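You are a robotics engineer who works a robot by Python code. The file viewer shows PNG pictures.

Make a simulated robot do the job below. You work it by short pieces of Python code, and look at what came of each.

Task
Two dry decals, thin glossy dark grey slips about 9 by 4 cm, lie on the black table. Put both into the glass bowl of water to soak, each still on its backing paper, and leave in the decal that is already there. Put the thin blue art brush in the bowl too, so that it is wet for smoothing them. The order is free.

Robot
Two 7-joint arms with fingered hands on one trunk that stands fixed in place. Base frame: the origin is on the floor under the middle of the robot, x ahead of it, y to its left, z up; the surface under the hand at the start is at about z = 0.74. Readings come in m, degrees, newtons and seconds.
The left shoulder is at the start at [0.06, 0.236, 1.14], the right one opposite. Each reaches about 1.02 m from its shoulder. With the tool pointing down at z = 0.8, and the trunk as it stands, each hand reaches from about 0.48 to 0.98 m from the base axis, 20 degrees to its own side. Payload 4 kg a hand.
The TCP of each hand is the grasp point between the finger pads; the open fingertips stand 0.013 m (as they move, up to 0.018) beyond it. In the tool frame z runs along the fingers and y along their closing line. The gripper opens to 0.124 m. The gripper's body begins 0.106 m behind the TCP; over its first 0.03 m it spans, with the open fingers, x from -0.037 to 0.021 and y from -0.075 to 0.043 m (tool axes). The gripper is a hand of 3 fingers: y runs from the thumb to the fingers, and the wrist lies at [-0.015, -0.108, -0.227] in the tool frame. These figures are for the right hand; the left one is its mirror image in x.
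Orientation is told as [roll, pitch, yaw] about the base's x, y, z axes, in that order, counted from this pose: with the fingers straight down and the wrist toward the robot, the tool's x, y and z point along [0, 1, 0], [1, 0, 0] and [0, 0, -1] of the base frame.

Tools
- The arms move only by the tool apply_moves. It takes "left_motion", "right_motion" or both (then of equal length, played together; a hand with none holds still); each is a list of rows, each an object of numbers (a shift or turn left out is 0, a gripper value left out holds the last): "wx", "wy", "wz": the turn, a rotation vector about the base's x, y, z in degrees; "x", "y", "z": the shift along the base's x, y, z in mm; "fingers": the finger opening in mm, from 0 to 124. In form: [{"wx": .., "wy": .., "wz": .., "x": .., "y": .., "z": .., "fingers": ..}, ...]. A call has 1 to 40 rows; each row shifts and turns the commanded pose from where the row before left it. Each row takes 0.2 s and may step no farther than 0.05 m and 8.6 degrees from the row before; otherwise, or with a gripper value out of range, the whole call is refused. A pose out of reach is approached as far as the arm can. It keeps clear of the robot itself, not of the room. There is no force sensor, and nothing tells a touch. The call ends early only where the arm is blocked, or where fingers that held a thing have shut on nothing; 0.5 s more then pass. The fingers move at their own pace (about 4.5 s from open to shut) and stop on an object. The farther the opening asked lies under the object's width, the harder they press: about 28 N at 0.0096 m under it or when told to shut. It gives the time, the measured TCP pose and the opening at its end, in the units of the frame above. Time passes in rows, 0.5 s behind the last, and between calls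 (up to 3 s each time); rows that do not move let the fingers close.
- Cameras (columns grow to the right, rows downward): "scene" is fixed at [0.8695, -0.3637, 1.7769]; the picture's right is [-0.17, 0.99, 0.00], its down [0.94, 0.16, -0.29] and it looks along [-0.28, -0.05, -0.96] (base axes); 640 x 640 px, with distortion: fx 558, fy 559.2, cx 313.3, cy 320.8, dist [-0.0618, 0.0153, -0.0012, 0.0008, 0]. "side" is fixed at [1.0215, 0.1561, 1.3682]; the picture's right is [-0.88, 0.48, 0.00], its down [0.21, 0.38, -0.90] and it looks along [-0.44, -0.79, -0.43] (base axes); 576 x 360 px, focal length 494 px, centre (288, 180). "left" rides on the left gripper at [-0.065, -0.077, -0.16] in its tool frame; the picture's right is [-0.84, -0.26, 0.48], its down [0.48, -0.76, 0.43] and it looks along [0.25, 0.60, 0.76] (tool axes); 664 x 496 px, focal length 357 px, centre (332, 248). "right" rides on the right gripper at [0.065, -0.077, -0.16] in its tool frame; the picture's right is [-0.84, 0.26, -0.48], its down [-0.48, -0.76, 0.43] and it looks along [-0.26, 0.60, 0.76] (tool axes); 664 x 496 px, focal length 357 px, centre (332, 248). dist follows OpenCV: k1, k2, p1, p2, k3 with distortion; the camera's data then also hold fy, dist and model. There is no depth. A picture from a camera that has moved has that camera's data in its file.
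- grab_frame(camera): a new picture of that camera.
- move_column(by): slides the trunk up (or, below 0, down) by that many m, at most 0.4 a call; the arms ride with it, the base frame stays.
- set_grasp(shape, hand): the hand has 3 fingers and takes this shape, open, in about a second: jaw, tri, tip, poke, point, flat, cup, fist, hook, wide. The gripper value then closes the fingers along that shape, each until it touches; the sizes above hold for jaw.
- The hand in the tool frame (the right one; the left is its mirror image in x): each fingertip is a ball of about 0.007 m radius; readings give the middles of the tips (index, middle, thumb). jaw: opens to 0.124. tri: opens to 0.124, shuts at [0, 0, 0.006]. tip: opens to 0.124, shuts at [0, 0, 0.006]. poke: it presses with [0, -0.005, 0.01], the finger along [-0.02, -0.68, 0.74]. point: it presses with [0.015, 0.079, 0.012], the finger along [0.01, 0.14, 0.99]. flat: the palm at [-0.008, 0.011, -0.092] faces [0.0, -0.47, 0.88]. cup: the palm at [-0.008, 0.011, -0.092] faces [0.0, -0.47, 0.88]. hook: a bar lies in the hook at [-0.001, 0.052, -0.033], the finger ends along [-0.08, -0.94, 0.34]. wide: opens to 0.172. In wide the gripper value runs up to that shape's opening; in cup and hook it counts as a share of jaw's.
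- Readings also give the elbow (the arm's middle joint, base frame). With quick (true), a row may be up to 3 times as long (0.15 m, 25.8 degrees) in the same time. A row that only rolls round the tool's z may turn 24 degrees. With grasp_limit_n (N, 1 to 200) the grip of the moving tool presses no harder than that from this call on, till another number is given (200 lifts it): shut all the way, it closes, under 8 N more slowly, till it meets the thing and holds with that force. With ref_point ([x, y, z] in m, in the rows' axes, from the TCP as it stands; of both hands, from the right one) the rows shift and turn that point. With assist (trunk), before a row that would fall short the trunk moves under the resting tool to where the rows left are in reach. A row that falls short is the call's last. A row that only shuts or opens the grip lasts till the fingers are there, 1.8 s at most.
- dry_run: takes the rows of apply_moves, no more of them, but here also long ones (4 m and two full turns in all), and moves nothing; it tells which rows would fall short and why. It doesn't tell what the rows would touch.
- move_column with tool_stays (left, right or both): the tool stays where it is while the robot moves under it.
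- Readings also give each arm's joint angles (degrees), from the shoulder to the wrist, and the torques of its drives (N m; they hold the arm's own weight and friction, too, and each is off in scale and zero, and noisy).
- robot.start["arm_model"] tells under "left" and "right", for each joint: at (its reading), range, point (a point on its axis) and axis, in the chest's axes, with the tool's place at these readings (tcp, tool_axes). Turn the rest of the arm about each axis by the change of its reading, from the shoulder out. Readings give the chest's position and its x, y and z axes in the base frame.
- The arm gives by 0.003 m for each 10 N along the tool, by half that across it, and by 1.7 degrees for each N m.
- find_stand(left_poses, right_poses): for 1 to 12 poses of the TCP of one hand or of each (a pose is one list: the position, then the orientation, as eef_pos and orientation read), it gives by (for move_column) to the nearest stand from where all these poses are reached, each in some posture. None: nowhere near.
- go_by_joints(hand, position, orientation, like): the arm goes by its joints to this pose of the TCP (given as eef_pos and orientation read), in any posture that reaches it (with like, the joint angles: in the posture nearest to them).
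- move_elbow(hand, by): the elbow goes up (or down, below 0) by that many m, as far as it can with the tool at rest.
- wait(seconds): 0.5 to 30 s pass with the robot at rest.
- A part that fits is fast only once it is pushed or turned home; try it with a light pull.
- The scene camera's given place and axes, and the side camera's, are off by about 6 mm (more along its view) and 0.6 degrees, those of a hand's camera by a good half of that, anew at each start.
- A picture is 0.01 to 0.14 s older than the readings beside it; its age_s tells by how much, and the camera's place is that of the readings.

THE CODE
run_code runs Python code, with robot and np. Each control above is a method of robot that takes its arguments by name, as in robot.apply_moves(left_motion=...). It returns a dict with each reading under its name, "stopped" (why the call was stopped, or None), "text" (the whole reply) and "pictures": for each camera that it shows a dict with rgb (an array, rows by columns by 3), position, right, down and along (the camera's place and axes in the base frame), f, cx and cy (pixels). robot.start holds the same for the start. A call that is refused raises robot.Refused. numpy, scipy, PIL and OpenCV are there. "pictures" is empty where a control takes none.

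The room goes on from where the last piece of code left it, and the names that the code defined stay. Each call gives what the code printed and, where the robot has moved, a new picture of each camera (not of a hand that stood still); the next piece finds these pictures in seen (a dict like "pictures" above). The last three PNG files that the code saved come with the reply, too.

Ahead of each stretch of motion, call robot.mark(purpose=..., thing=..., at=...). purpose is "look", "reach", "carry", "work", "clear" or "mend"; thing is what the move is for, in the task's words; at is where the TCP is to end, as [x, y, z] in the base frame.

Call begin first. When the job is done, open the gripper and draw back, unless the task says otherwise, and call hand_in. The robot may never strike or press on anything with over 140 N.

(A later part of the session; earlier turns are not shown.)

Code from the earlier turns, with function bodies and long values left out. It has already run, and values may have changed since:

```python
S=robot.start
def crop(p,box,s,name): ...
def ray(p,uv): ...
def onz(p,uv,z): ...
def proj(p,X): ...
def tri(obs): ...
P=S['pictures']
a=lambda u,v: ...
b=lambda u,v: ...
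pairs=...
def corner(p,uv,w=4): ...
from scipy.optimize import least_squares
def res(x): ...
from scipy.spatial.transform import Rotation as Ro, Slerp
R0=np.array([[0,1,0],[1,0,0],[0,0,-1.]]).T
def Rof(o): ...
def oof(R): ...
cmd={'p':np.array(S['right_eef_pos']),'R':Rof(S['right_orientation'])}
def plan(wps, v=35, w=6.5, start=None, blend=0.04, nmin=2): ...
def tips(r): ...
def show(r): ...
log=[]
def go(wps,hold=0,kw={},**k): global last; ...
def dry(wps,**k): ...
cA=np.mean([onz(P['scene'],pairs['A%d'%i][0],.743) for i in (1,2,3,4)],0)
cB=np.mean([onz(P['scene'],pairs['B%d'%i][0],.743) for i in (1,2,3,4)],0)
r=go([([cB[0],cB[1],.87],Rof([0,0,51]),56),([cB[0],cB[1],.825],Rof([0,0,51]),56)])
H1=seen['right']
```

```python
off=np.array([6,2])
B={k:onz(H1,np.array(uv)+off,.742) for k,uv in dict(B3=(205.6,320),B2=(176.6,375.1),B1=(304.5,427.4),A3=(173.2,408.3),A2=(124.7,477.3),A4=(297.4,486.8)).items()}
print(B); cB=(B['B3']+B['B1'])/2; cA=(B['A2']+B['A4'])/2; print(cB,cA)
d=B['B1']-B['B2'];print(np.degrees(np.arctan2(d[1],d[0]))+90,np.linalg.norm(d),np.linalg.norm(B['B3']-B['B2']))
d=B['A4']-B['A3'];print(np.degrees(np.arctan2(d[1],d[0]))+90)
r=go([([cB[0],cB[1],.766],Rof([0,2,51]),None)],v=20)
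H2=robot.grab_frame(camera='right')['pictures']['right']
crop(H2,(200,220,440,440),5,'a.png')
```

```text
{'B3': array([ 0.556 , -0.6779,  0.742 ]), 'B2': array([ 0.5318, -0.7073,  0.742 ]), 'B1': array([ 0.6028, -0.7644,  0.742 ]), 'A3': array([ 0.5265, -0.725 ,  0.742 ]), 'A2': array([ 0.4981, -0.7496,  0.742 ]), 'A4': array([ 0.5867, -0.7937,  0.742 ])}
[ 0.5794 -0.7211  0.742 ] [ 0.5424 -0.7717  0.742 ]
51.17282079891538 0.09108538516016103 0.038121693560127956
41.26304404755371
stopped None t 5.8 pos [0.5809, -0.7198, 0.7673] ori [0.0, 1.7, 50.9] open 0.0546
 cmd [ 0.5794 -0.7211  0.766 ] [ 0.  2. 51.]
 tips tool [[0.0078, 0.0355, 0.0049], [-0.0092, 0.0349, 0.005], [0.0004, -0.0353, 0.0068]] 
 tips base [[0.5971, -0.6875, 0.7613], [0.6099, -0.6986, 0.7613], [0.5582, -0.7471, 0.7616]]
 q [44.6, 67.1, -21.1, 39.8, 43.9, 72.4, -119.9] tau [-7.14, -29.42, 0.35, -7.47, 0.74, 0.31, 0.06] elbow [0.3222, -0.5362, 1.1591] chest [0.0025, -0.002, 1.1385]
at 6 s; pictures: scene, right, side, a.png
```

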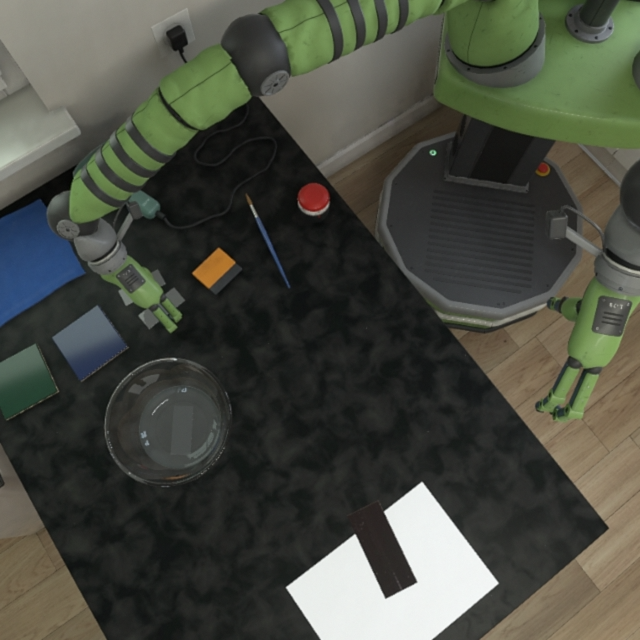

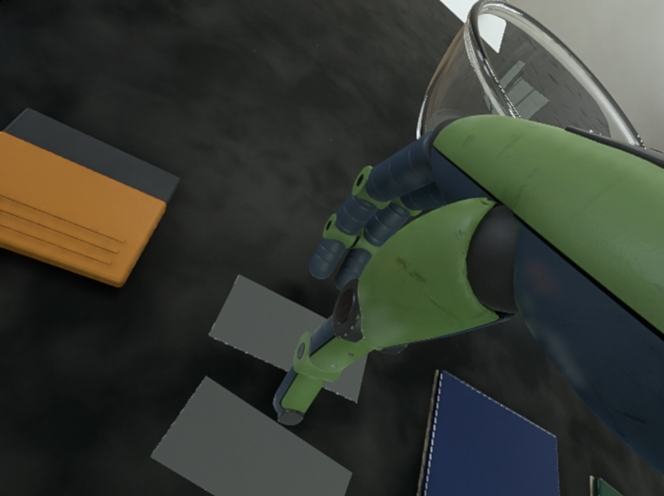

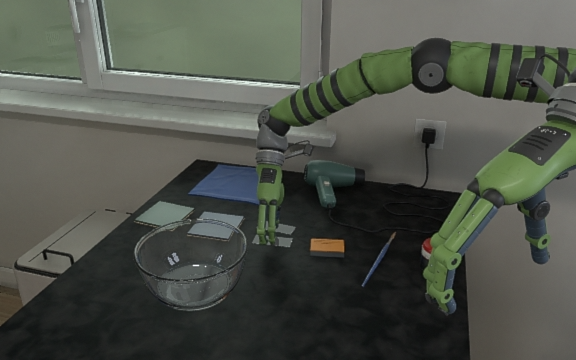

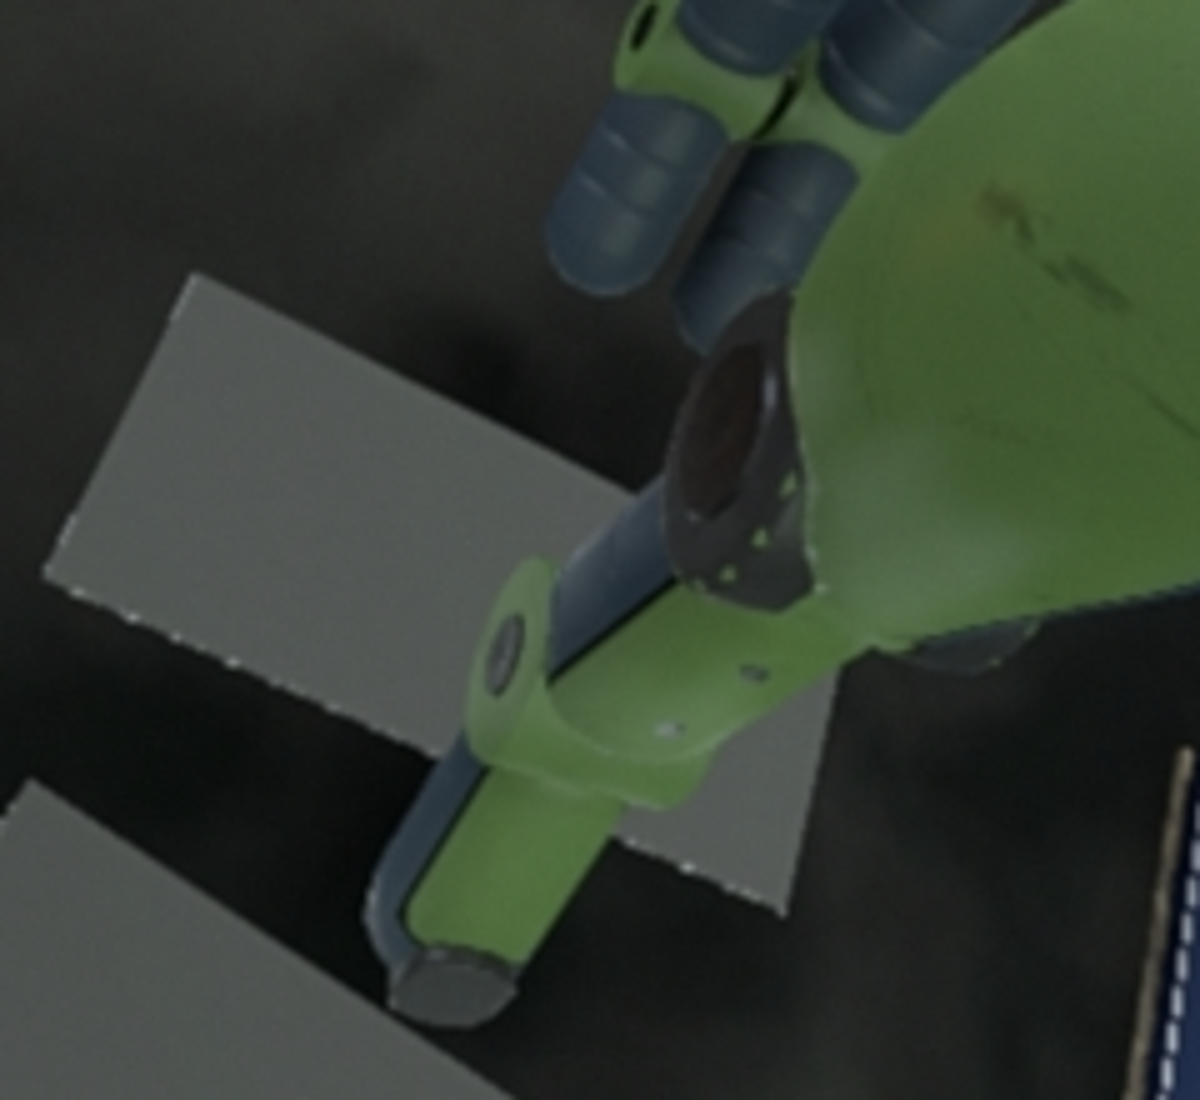

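```python
c1=dict(B3=(205.6,320),B2=(176.6,375.1),B1=(304.5,427.4),A3=(173.2,408.3),A2=(124.7,477.3),A4=(297.4,486.8))
c2={k:corner(H2,uv,3) for k,uv in dict(B3=(238,274),B2=(208,334),B1=(357,403),A3=(206,375),A2=(150,455),A4=(352,473)).items()}
for k in c1:
    print(k,c2[k],tri([(H1,np.array(c1[k])+off),(H2,np.array(c2[k])+off)]),onz(H2,np.array(c2[k])+off,.742))
print(tri([(H1,np.array(corner(H1,(156,240)))+off),(H2,np.array(corner(H2,(180,177)))+off)]))
print(tri([(H1,np.array(corner(H1,(30,190)))+off),(H2,np.array(corner(H2,(27,108)))+off)]))
```

```text
B3 (np.float32(238.22014), np.float32(273.77484)) (array([ 0.5533, -0.6787,  0.7493]), [np.float64(0.0011198740694765806), np.float64(0.0011198740694765132)]) [ 0.5554 -0.6755  0.742 ]
B2 (np.float32(207.54678), np.float32(334.35236)) (array([ 0.5285, -0.7079,  0.7569]), [np.float64(0.0012158701117441458), np.float64(0.001215870111744204)]) [ 0.5316 -0.7045  0.742 ]
B1 (np.float32(356.50516), np.float32(403.267)) (array([ 0.6026, -0.7638,  0.7425]), [np.float64(0.0005205840165532678), np.float64(0.0005205840165532488)]) [ 0.603  -0.7634  0.742 ]
A3 (np.float32(205.51555), np.float32(375.09677)) (array([ 0.5254, -0.7245,  0.7477]), [np.float64(0.0008119603609494681), np.float64(0.0008119603609493243)]) [ 0.5264 -0.7233  0.742 ]
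A2 (np.float32(149.6685), np.float32(456.2424)) (array([ 0.4989, -0.75  ,  0.7247]), [np.float64(0.0007598739436415555), np.float64(0.000759873943641513)]) [ 0.4978 -0.748   0.742 ]
A4 (np.float32(351.96918), np.float32(472.49957)) (array([ 0.5876, -0.7937,  0.7403]), [np.float64(0.0003870943228990627), np.float64(0.00038709432289909954)]) [ 0.5868 -0.7929  0.742 ]
(array([ 0.5323, -0.6225,  0.7583]), [np.float64(0.0007351432643922804), np.float64(0.0007351432643920106)])
(array([ 0.4713, -0.5848,  0.7608]), [np.float64(0.0001875610099224743), np.float64(0.0001875610099224154)])
at 6 s; pictures: none, as the robot has not moved
```

```python
cB=np.array([.5790,-.7205,.742])
r=go([([cB[0],cB[1],.756],Rof([0,2,51]),None)],v=10)
r=go([([cB[0],cB[1],.753],Rof([0,2,51]),None)],v=10)
```

```text
stopped None t 7.0 pos [0.5799, -0.7197, 0.756] ori [0.0, 1.7, 50.9] open 0.0546
 cmd [ 0.579  -0.7205  0.756 ] [ 0.  2. 51.]
 tips tool [[0.0078, 0.0355, 0.0049], [-0.0092, 0.0349, 0.005], [0.0004, -0.0353, 0.0068]] 
 tips base [[0.5961, -0.6874, 0.75], [0.6089, -0.6985, 0.75], [0.5572, -0.747, 0.7503]]
 q [44.9, 68.0, -20.8, 39.3, 43.9, 72.0, -120.2] tau [-7.6, -29.4, 0.38, -7.06, 0.7, 0.35, 0.06] elbow [0.3199, -0.5375, 1.1526] chest [0.0025, -0.0019, 1.1385]
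stopped None t 8.2 pos [0.5803, -0.7196, 0.7541] ori [0.0, 1.6, 50.9] open 0.0547
 cmd [ 0.579  -0.7205  0.753 ] [ 0.  2. 51.]
 tips tool [[0.0077, 0.0347, 0.0046], [-0.0092, 0.0349, 0.005], [0.0004, -0.0353, 0.0068]] 
 tips base [[0.5961, -0.6879, 0.7485], [0.6094, -0.6984, 0.7481], [0.5576, -0.7469, 0.7483]]
 q [45.1, 68.2, -20.7, 39.2, 43.9, 71.9, -120.4] tau [-7.2, -28.37, 0.15, -7.07, 0.6, 0.42, 0.16] elbow [0.3206, -0.539, 1.1491] chest [0.0024, -0.0019, 1.1385]
at 8 s; pictures: scene, right, side
```

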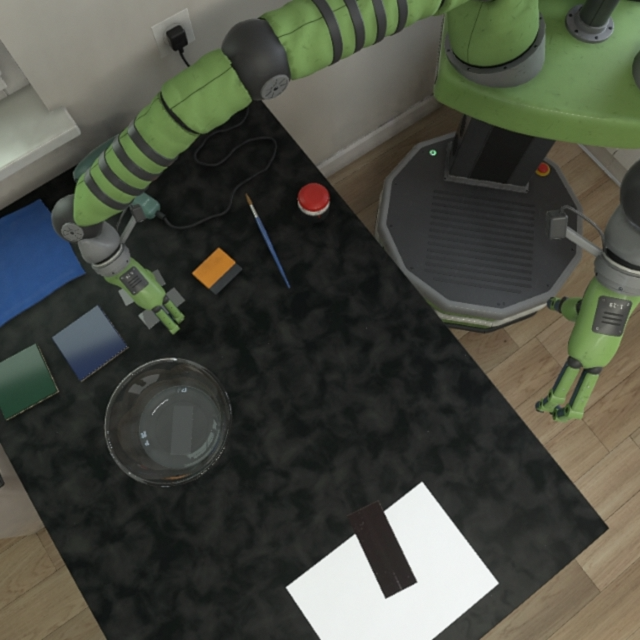

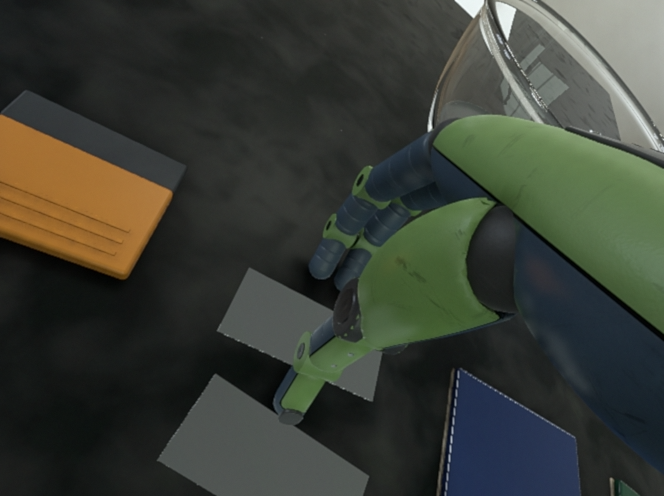

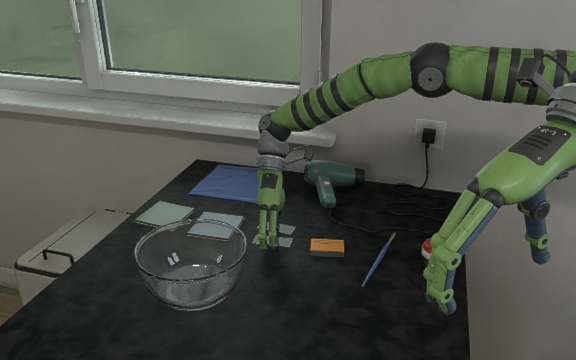

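```python
r=go([([cB[0],cB[1],.7518],Rof([0,2,51]),28)],hold=6,kw=dict(grasp_limit_n=10))
H3=robot.grab_frame(camera='right')['pictures']['right']
crop(H3,(200,220,440,440),5,'a.png')
```

```text
stopped None t 10.9 pos [0.5806, -0.7195, 0.7538] ori [0.0, 1.7, 50.9] open 0.0287
 cmd [ 0.579  -0.7205  0.7518] [ 0.  2. 51.]
 tips tool [[0.0078, 0.0213, 0.0049], [-0.0093, 0.0208, 0.0058], [0.0002, -0.0219, 0.0078]] 
 tips base [[0.5879, -0.6982, 0.7483], [0.6008, -0.7094, 0.7474], [0.5665, -0.7365, 0.7467]]
 q [45.1, 68.4, -20.7, 38.9, 43.9, 71.9, -120.3] tau [-6.94, -27.36, -0.1, -6.05, 0.4, 0.15, 0.06] elbow [0.3209, -0.5387, 1.1477] chest [0.0023, -0.0017, 1.1385]
at 11 s; pictures: scene, right, side, a.png
```

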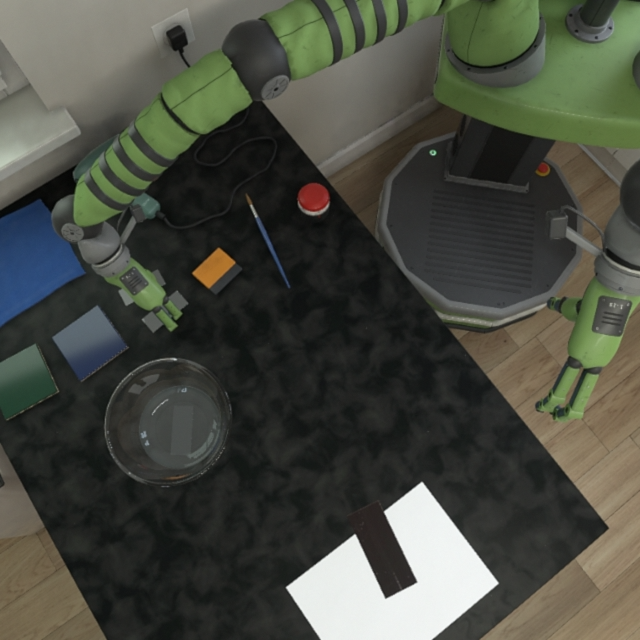

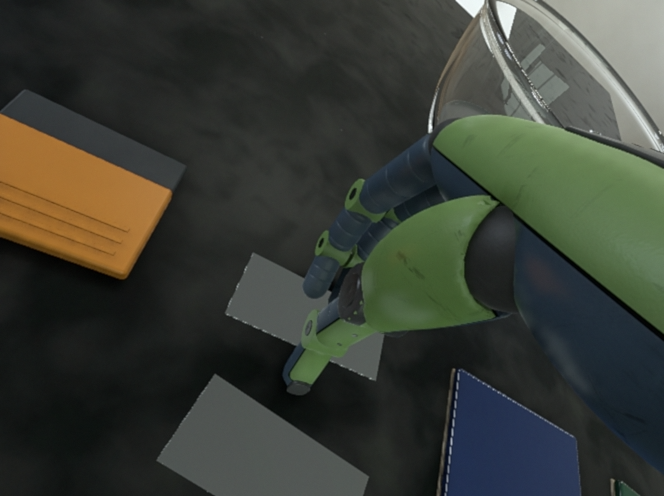

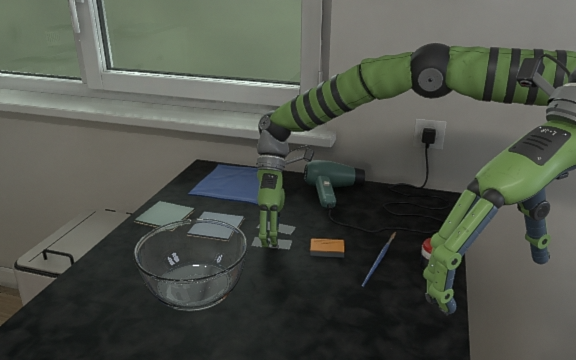

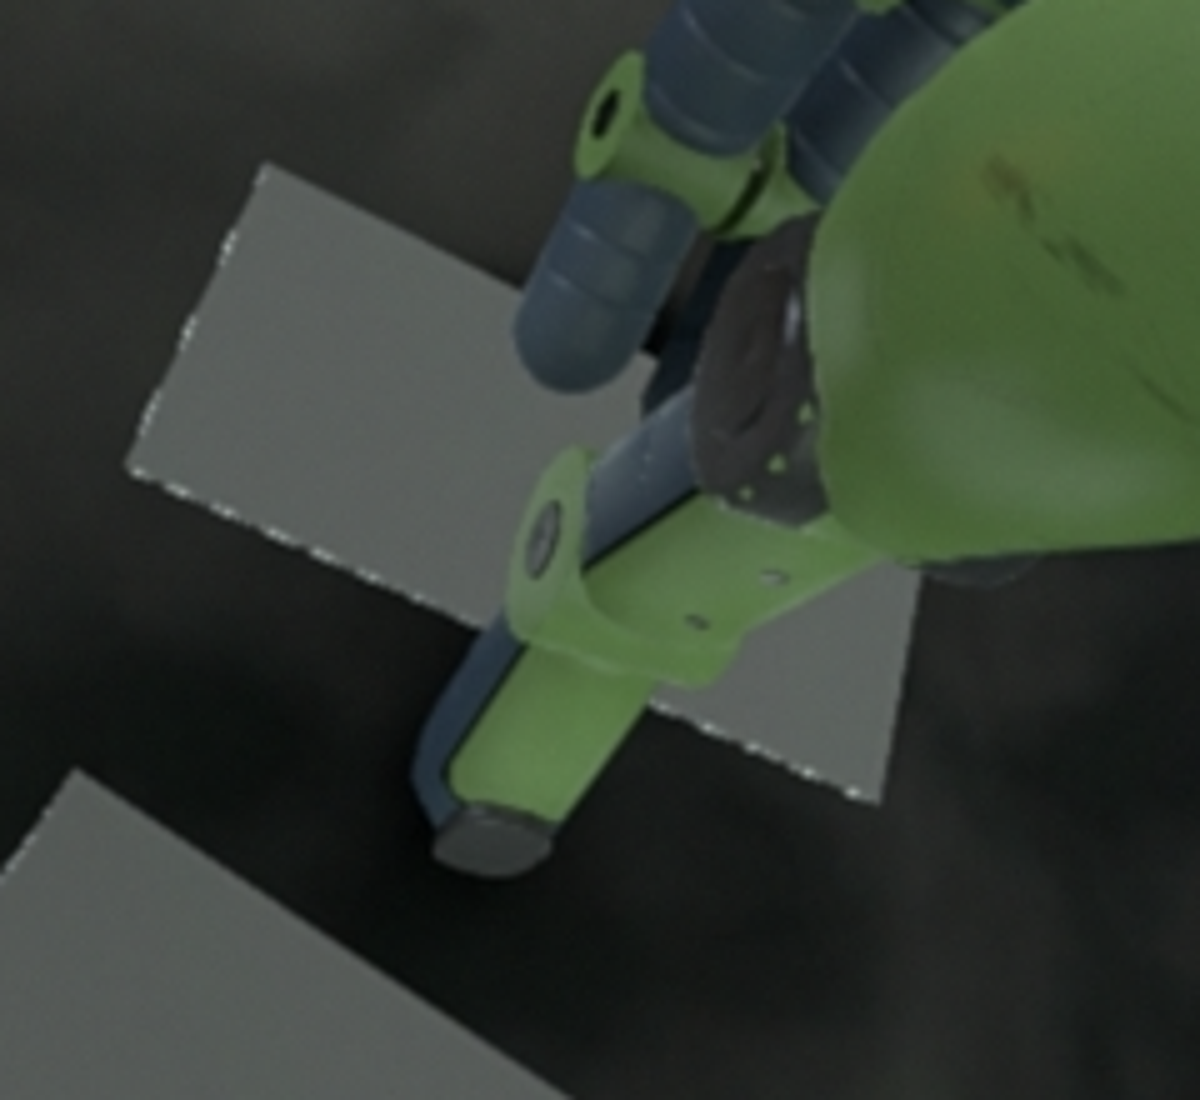

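```python
c3={k:corner(H3,uv,3) for k,uv in dict(B3=(253,252),B2=(225,313),B1=(376,380),A3=(215,374),A2=(157,459),A4=(368,477)).items()}
for k in c3: print(k,c3[k],onz(H3,np.array(c3[k])+off,.742),B[k])
print(proj(H3,tips(r))-off, proj(H3,tips(r)-[0,0,.007])-off)
def pnp(p,uvs,obj,x0,offs=off):
    def res(x):
        X=x[:3]+np.array(obj)@Ro.from_euler('xyz',x[3:],degrees=True).as_matrix().T
        return (proj(p,X)-offs-np.array(uvs)).ravel()
    o=least_squares(res,x0);return o.x,o.fun
obj=[[.019,.0455,0],[-.019,.0455,0],[-.019,-.0455,0]]
print(pnp(H3,[c3[k] for k in('B3','B2','B1')],obj,[.58,-.72,.742,0,0,51]))
def avg(cam,n=6):
    ps=[robot.grab_frame(camera=cam)['pictures'][cam] for _ in range(n)]
    p=dict(ps[-1]);p['rgb']=np.mean([q['rgb'] for q in ps],0).astype(np.uint8);return p
sd=avg('side');sc=avg('scene')
crop(sd,(240,210,310,260),14,'a.png');crop(sc,(105,255,200,340),10,'b.png')
```

```text
B3 (np.float32(252.5249), np.float32(251.90904)) [ 0.5602 -0.6677  0.742 ] [ 0.556  -0.6779  0.742 ]
B2 (np.float32(225.5958), np.float32(314.62518)) [ 0.5374 -0.6986  0.742 ] [ 0.5318 -0.7073  0.742 ]
B1 (np.float32(375.33694), np.float32(380.33783)) [ 0.6101 -0.7539  0.742 ] [ 0.6028 -0.7644  0.742 ]
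A3 (np.float32(214.58752), np.float32(373.07617)) [ 0.5261 -0.7237  0.742 ] [ 0.5265 -0.725   0.742 ]
A2 (np.float32(155.72655), np.float32(459.97113)) [ 0.4973 -0.7484  0.742 ] [ 0.4981 -0.7496  0.742 ]
A4 (np.float32(368.66888), np.float32(476.16864)) [ 0.5866 -0.7933  0.742 ] [ 0.5867 -0.7937  0.742 ]
[[316.72   290.9517]
 [340.9762 305.6846]
 [303.4673 372.3264]] [[311.1426 294.782 ]
 [334.8978 309.0452]
 [297.6239 374.1951]]
(array([ 0.5839, -0.7113,  0.7443,  1.7421,  1.3688, 53.3786]), array([ 0.,  0., -0., -0.,  0., -0.]))
at 11 s; pictures: a.png, b.png
```

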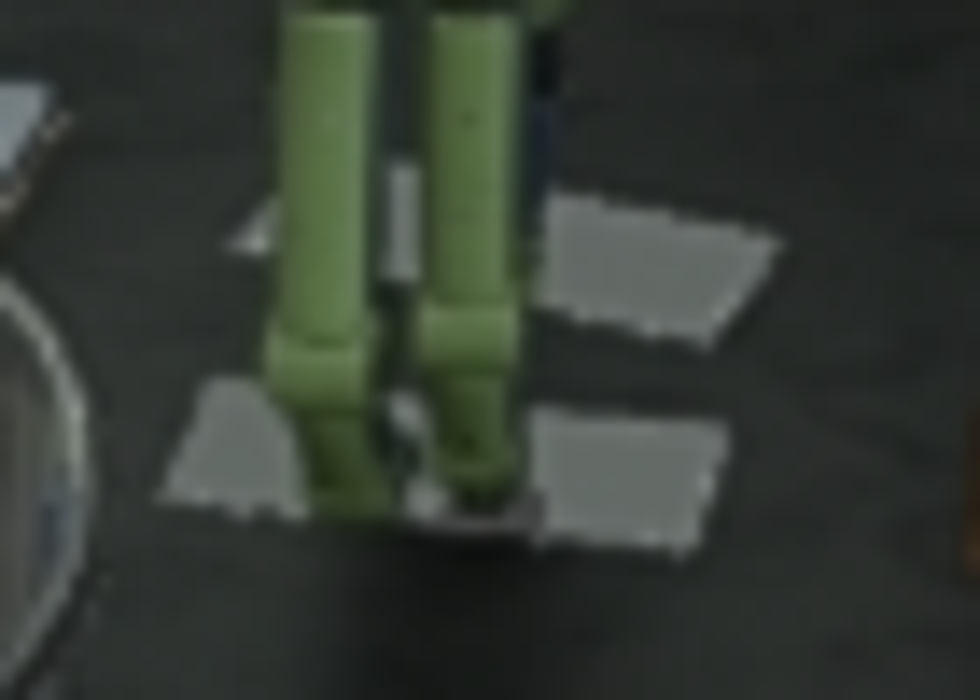

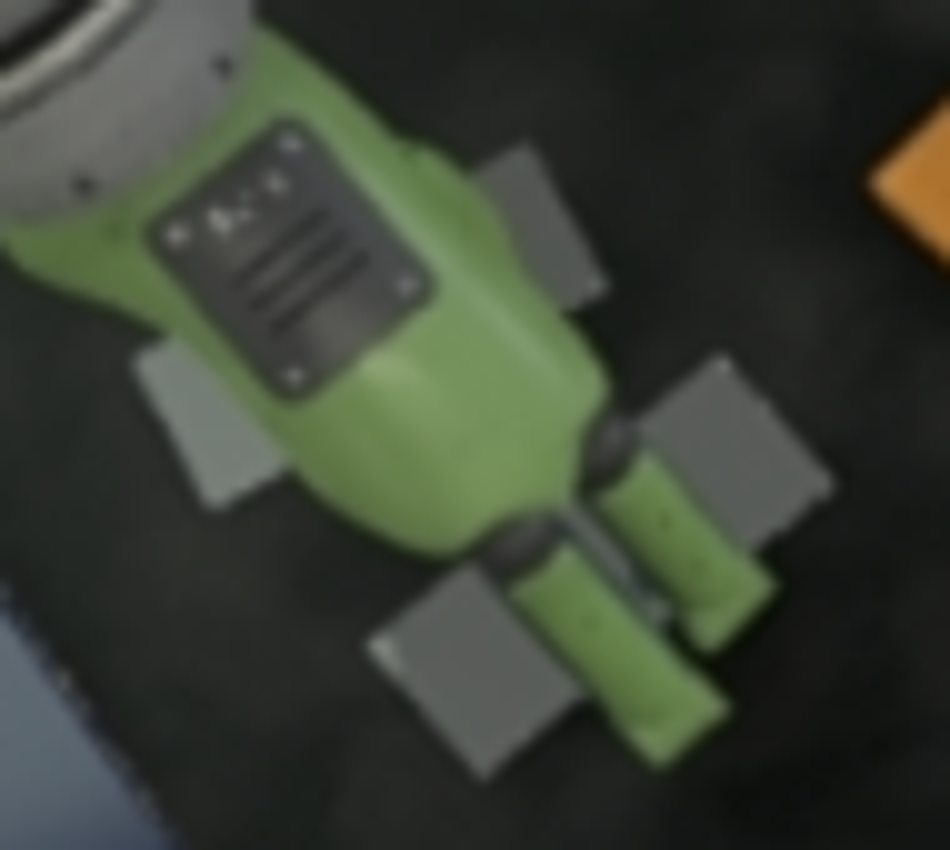

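```python
H3=avg('right',8)
def totool(p,r,uv,x):
    R=Rof(r['right_orientation']);o,d=ray(p,np.array(uv)+off);o=R.T@(o-r['right_eef_pos']);d=R.T@d
    return o+d*(x-o[0])/d[0]
for n,uv,x in [('thumb joint cap',(308.5,327.5),.009),('thumb nail end',(298,394),0),('thumb nail base',(299,381),0),('index joint cap',(320.5,242),.016),('index tip c',(315,286),.008)]:
    print(n,totool(H3,r,uv,x))
def cropg(p,box,s,name,g=0.6):
    q=dict(p);q['rgb']=(255*(p['rgb']/255.)**g).astype(np.uint8);crop(q,box,s,name)
cropg(H3,(260,255,380,405),8,'a.png')
cropg(sd,(400,190,570,330),7,'b.png')
cropg(P['side'],(375,70,480,145),10,'c.png')
```

```text
thumb joint cap [ 0.009  -0.0045 -0.0035]
thumb nail end [ 0.     -0.0326  0.007 ]
thumb nail base [ 0.     -0.0258  0.0107]
index joint cap [0.016  0.0507 0.0022]
index tip c [0.008  0.0266 0.0097]
at 11 s; pictures: a.png, b.png, c.png
```

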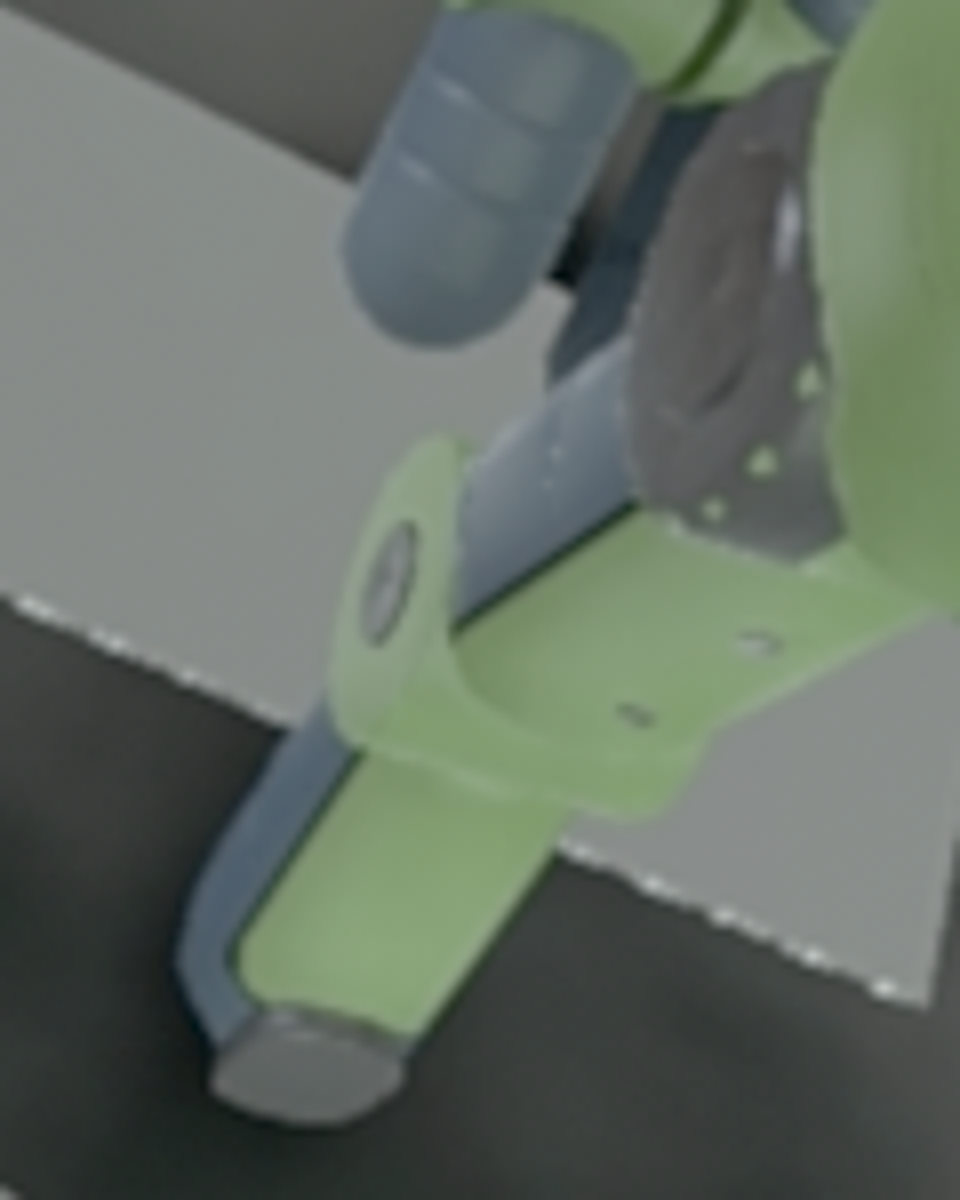

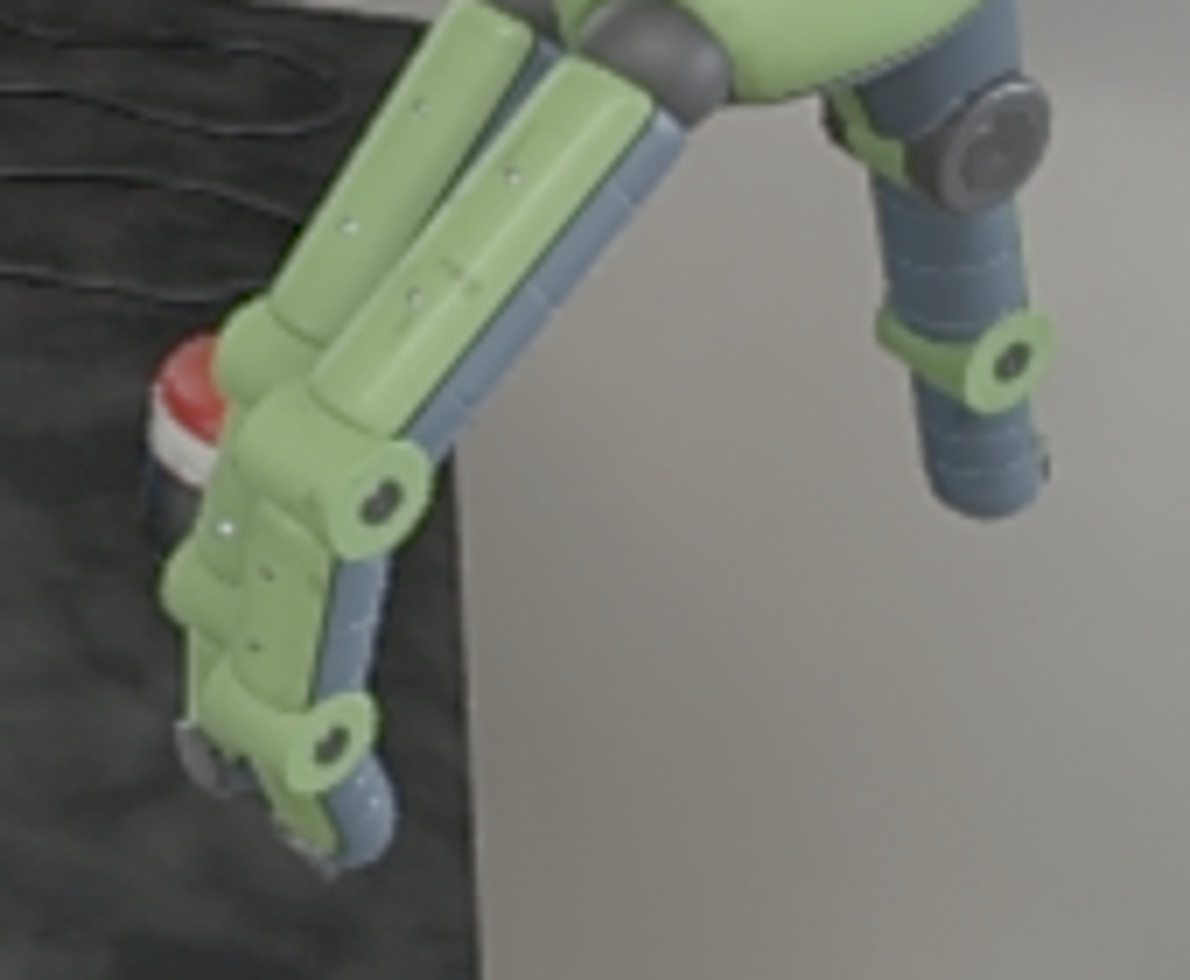

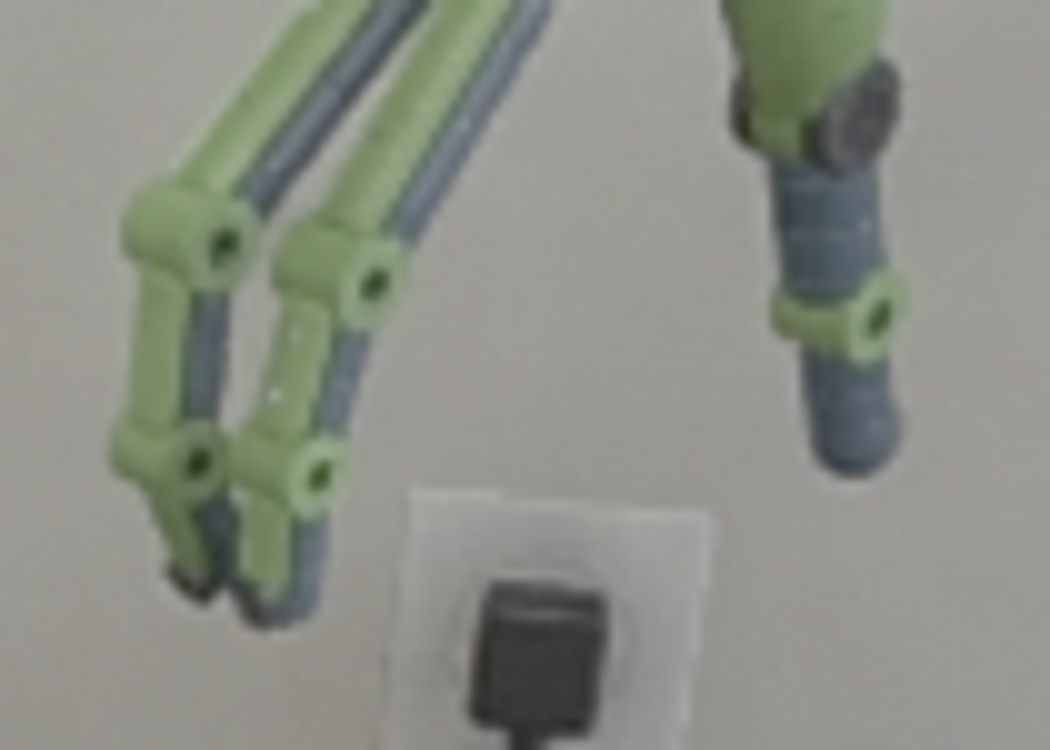

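```python
cB=np.array([.5846,-.7118,.741])
robot.mark(purpose='mend',thing='first dry decal',at=[cB[0],cB[1],.75])
p0=cmd['p'].copy()
r=go([([cB[0],cB[1],.757],Rof([0,3.6,52]),48)],hold=2)
r=go([([cB[0],cB[1],.7495],Rof([0,3.6,52]),None)],v=4)
H4=avg('right');cropg(H4,(200,220,440,440),5,'a.png')
```

```text
stopped None t 12.3 pos [0.5848, -0.7098, 0.7576] ori [0.2, 3.3, 52.1] open 0.0474
 cmd [ 0.5846 -0.7118  0.757 ] [ 0.   3.6 52. ]
 tips tool [[0.0082, 0.0309, 0.005], [-0.0089, 0.0314, 0.0045], [-0.0004, -0.0315, 0.0072]] 
 tips base [[0.5971, -0.6806, 0.7509], [0.6109, -0.6907, 0.7513], [0.5655, -0.7352, 0.7522]]
 q [42.3, 67.5, -24.0, 41.4, 45.1, 71.2, -120.9] tau [-7.61, -29.24, -0.25, -7.44, 0.62, 0.45, 0.11] elbow [0.3291, -0.5263, 1.1598] chest [0.0025, -0.0019, 1.138]
stopped None t 13.2 pos [0.5839, -0.7099, 0.7532] ori [0.0, 3.0, 52.1] open 0.0474
 cmd [ 0.5846 -0.7118  0.7495] [ 0.   3.6 52. ]
 tips tool [[0.0079, 0.0294, 0.0041], [-0.0088, 0.0303, 0.0054], [-0.0004, -0.0315, 0.0072]] 
 tips base [[0.5956, -0.682, 0.7476], [0.6093, -0.6917, 0.7462], [0.5647, -0.7353, 0.7477]]
 q [42.7, 68.2, -23.7, 40.3, 45.1, 71.5, -120.7] tau [-6.03, -24.84, -0.64, -5.61, 0.11, -0.54, -0.01] elbow [0.3316, -0.5271, 1.1551] chest [0.0024, -0.0013, 1.1395]
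at 13 s; pictures: scene, right, side, a.png
```

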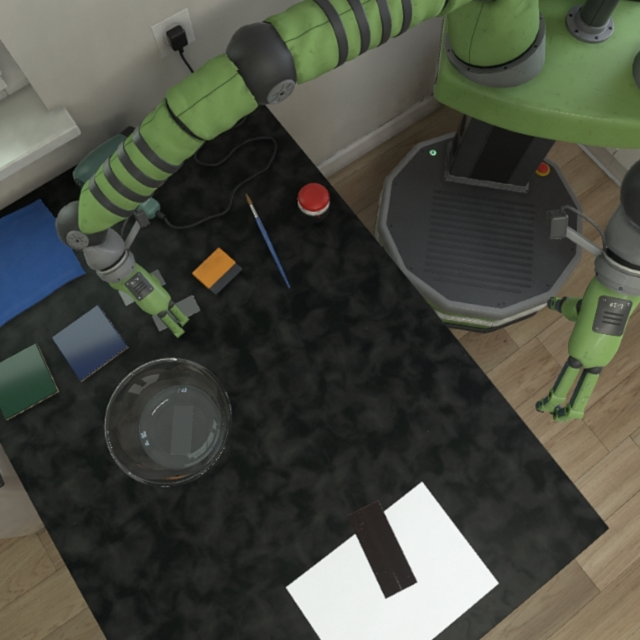

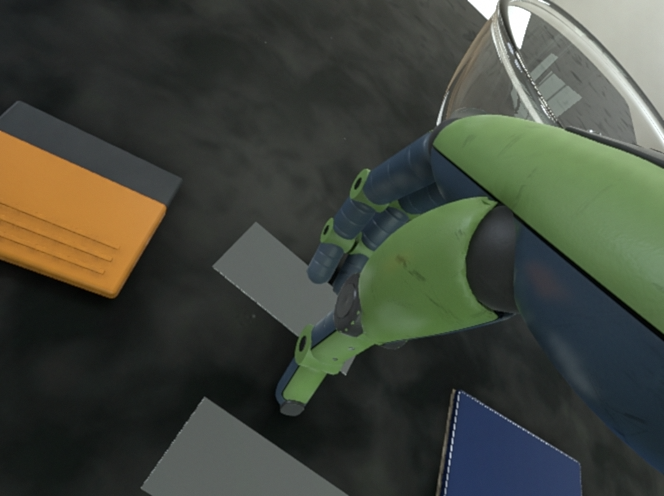

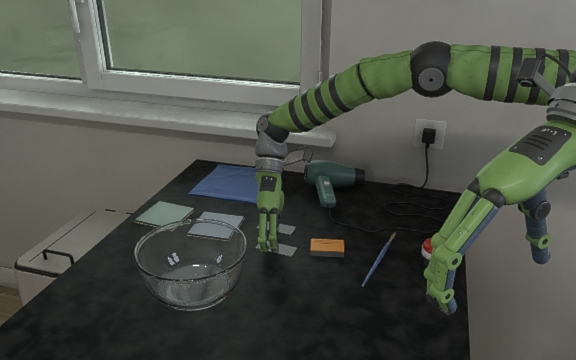

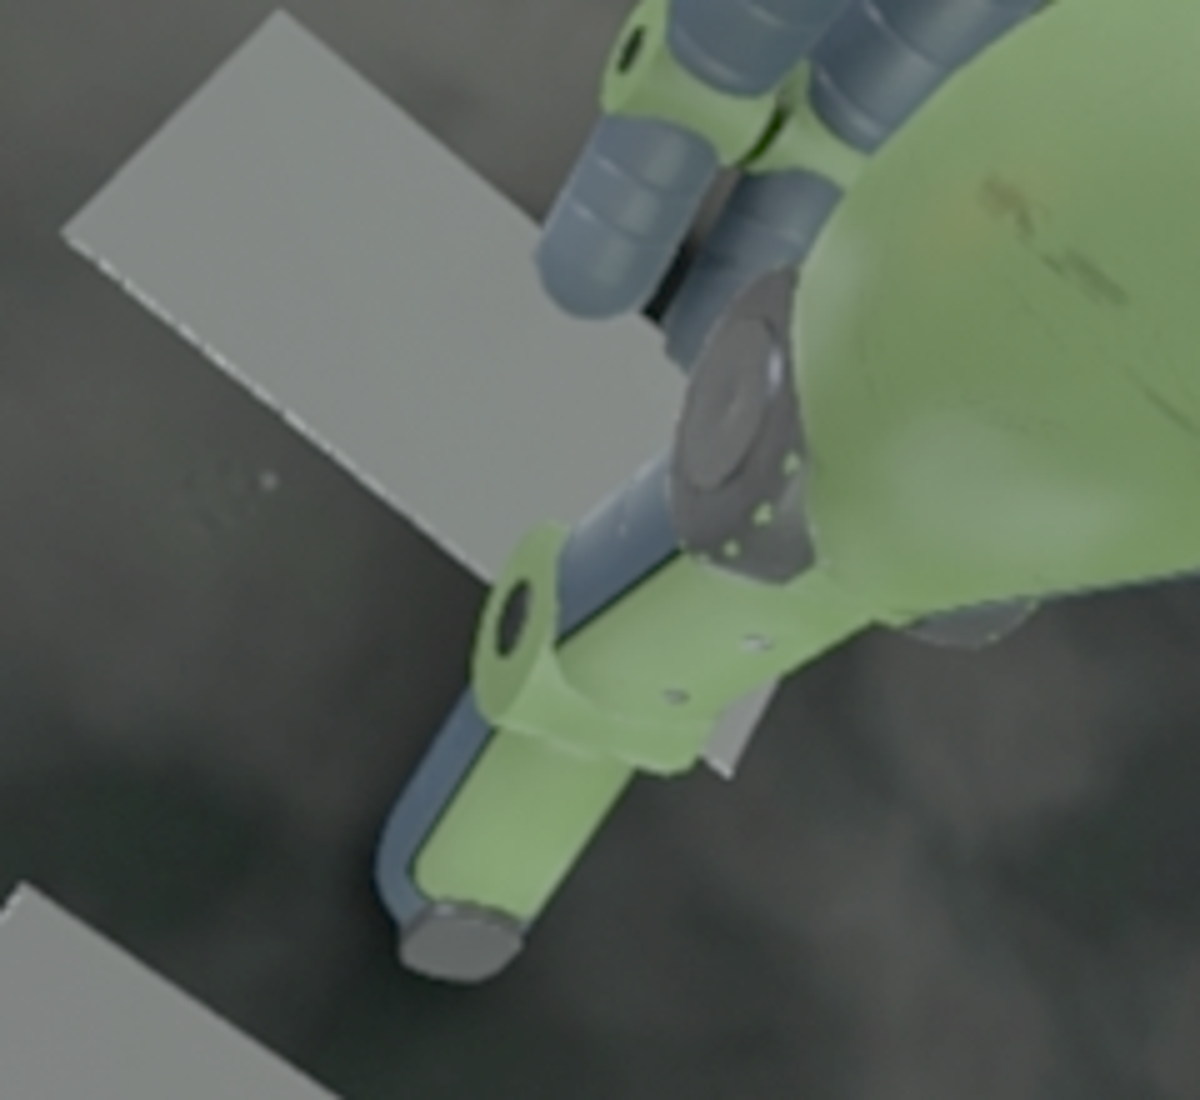

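```python
ZT=.741
def fitdecal(p,d,z=ZT,refine=True):
    ob=dict(B3=[.019,.0455],B2=[-.019,.0455],B1=[-.019,-.0455],B4=[.019,-.0455])
    X={k:onz(p,np.array(corner(p,uv,3) if refine else uv)+off,z)[:2] for k,uv in d.items()}
    def res(x):
        c,s=np.cos(np.radians(x[2])),np.sin(np.radians(x[2]))
        return np.concatenate([x[:2]+np.array([[c,-s],[s,c]])@ob[k]-X[k] for k in X])
    o=least_squares(res,[.58,-.7,45]);print(X,o.fun);return o.x
fB=fitdecal(H4,dict(B3=(255,221),B2=(212,266),B1=(346,375)));print(fB)
print(r['text'])
```

```text
{'B3': array([ 0.5717, -0.6407]), 'B2': array([ 0.5417, -0.6645]), 'B1': array([ 0.5999, -0.7371])} [ 0.0001 -0.0006  0.0005 -0.0006 -0.0007  0.0012]
[ 0.5855 -0.6886 38.782 ]
clock: 13.2
left_eef_pos: [0.6512, -0.096, 1.0752]
left_orientation: [0.2, 0.1, 0.0]
left_opening: 0.1235
left_shape: jaw
left_fingertips: [[-0.0076, 0.0686, 0.0052], [0.0091, 0.0696, 0.0047], [-0.0006, -0.0693, 0.0024]]
left_joint angles: [-44.5, 42.8, -12.1, 90.0, -49.8, 37.0, 68.3]
left_joint torques: [-5.47, -19.16, 2.68, -8.05, 0.02, -0.01, 0.17]
left_elbow: [0.2771, 0.1351, 1.4557]
right_eef_pos: [0.5839, -0.7099, 0.7532]
right_orientation: [0.0, 3.0, 52.1]
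right_opening: 0.0474
right_shape: jaw
right_fingertips: [[0.0079, 0.0294, 0.0041], [-0.0088, 0.0303, 0.0054], [-0.0004, -0.0315, 0.0072]]
right_joint angles: [42.7, 68.2, -23.7, 40.3, 45.1, 71.5, -120.7]
right_joint torques: [-6.03, -24.84, -0.64, -5.61, 0.11, -0.54, -0.01]
right_elbow: [0.3316, -0.5271, 1.1551]
right joints allow a turn about the tool's z of: [70.0, -10.0]
trunk travel left (down, up): [-0.503, 0.087]
chest position: [0.0024, -0.0013, 1.1395]
chest axes: [[1.0, 0.0, -0.0019], [0.0, 1.0, 0.0015], [0.0019, -0.0015, 1.0]]
at 13 s; pictures: none, as the robot has not moved
```

```python
cB=np.array([.584,-.6905,.741]);yw=38.8
robot.mark(purpose='mend',thing='first dry decal',at=[cB[0],cB[1],.749])
p0=cmd['p'].copy()
r=go([([p0[0],p0[1],.761],cmd['R'],None),([cB[0],cB[1],.761],Rof([0,2.6,yw]),None),([cB[0],cB[1],.7475],Rof([0,2.6,yw]),None)],v=7,w=4,blend=.002)
H5=avg('right');cropg(H5,(200,220,440,440),5,'a.png')
```

```text
stopped None t 15.5 pos [0.5858, -0.6894, 0.7526] ori [0.1, 2.1, 38.8] open 0.0474
 cmd [ 0.584  -0.6905  0.7475] [-0.   2.6 38.8]
 tips tool [[0.008, 0.029, 0.0036], [-0.0091, 0.0289, 0.0041], [-0.0004, -0.0315, 0.0072]] 
 tips base [[0.6033, -0.6651, 0.748], [0.6139, -0.6785, 0.7474], [0.5613, -0.7096, 0.7466]]
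 q [40.3, 61.2, -21.7, 57.2, 50.5, 57.8, -118.4] tau [-5.37, -20.97, -0.83, -4.5, -0.17, -0.63, -0.05] elbow [0.3282, -0.5246, 1.2035] chest [0.0021, -0.001, 1.1394]
at 16 s; pictures: scene, right, side, a.png
```

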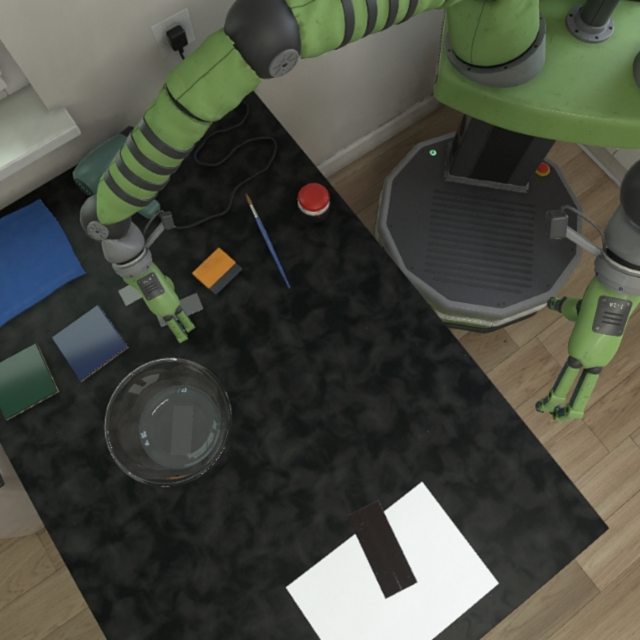

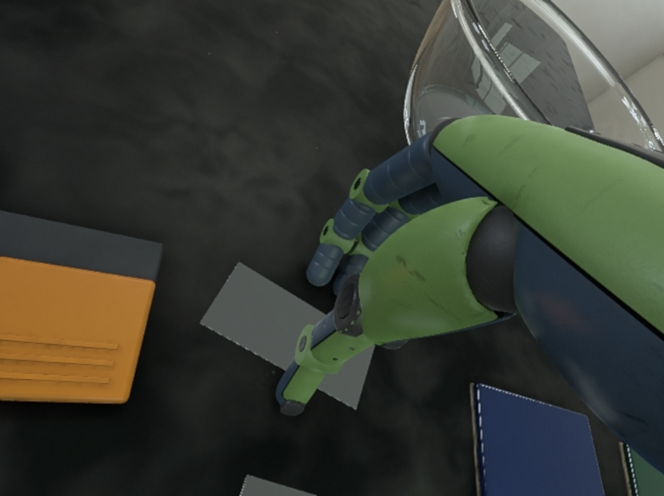

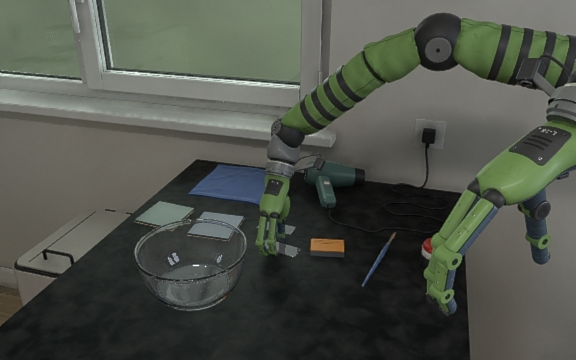

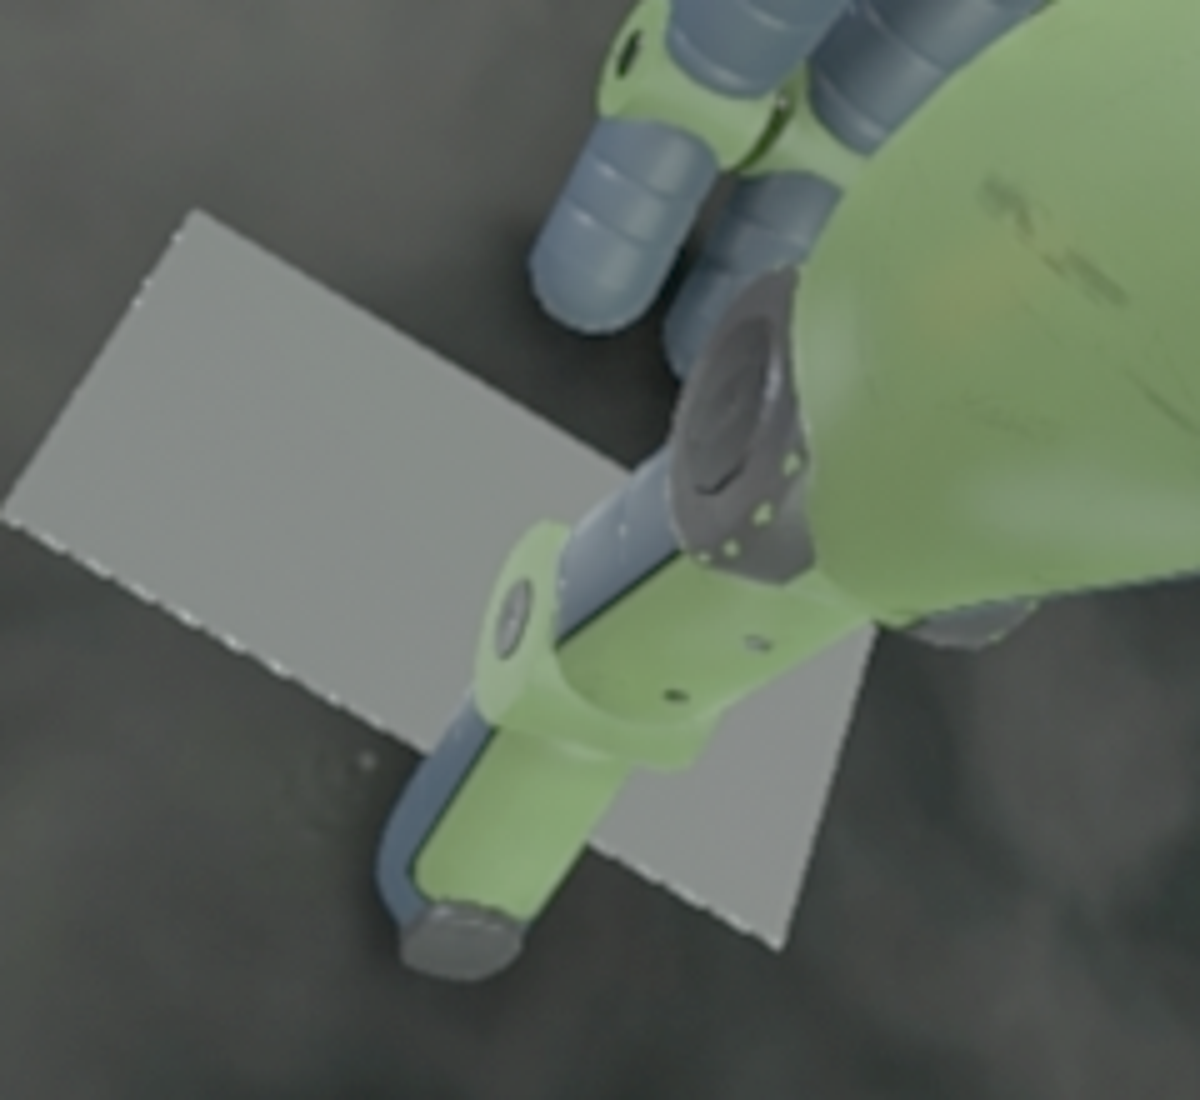

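```python
print(fitdecal(H5,dict(B3=(238,261),B2=(200,323),B1=(356,409))))
def grip(mm,hold=0,**kw):
    global last
    r=robot.apply_moves(right_motion=[{'fingers':float(mm)}]+[{'x':0.}]*hold,**kw);last=r;log.append(r);show(r);return r
robot.mark(purpose='reach',thing='first dry decal',at=[cB[0],cB[1],.75])
r=grip(32)
H6=avg('right');cropg(H6,(190,220,430,440),5,'a.png')
```

```text
{'B3': array([ 0.5684, -0.6361]), 'B2': array([ 0.5365, -0.6576]), 'B1': array([ 0.5886, -0.7342])} [-0.     -0.0006  0.0004 -0.0004 -0.0004  0.001 ]
[ 0.5783 -0.6849 34.2706]
stopped None t 17.2 pos [0.5841, -0.6906, 0.7524] ori [0.1, 2.7, 38.7] open 0.0267
 cmd [ 0.584  -0.6905  0.7475] [-0.   2.6 38.8]
 tips tool [[0.0079, 0.021, 0.004], [-0.0094, 0.0199, 0.004], [-0.0003, -0.0194, 0.0078]] 
 tips base [[0.5954, -0.6714, 0.7474], [0.6053, -0.6856, 0.7475], [0.5689, -0.7032, 0.7455]]
 q [40.1, 61.1, -22.1, 57.3, 50.2, 57.4, -118.1] tau [-7.1, -21.05, 1.06, -4.48, 0.5, -0.03, -0.04] elbow [0.3305, -0.5215, 1.203] chest [0.002, -0.0012, 1.1393]
at 17 s; pictures: scene, right, side, a.png
```

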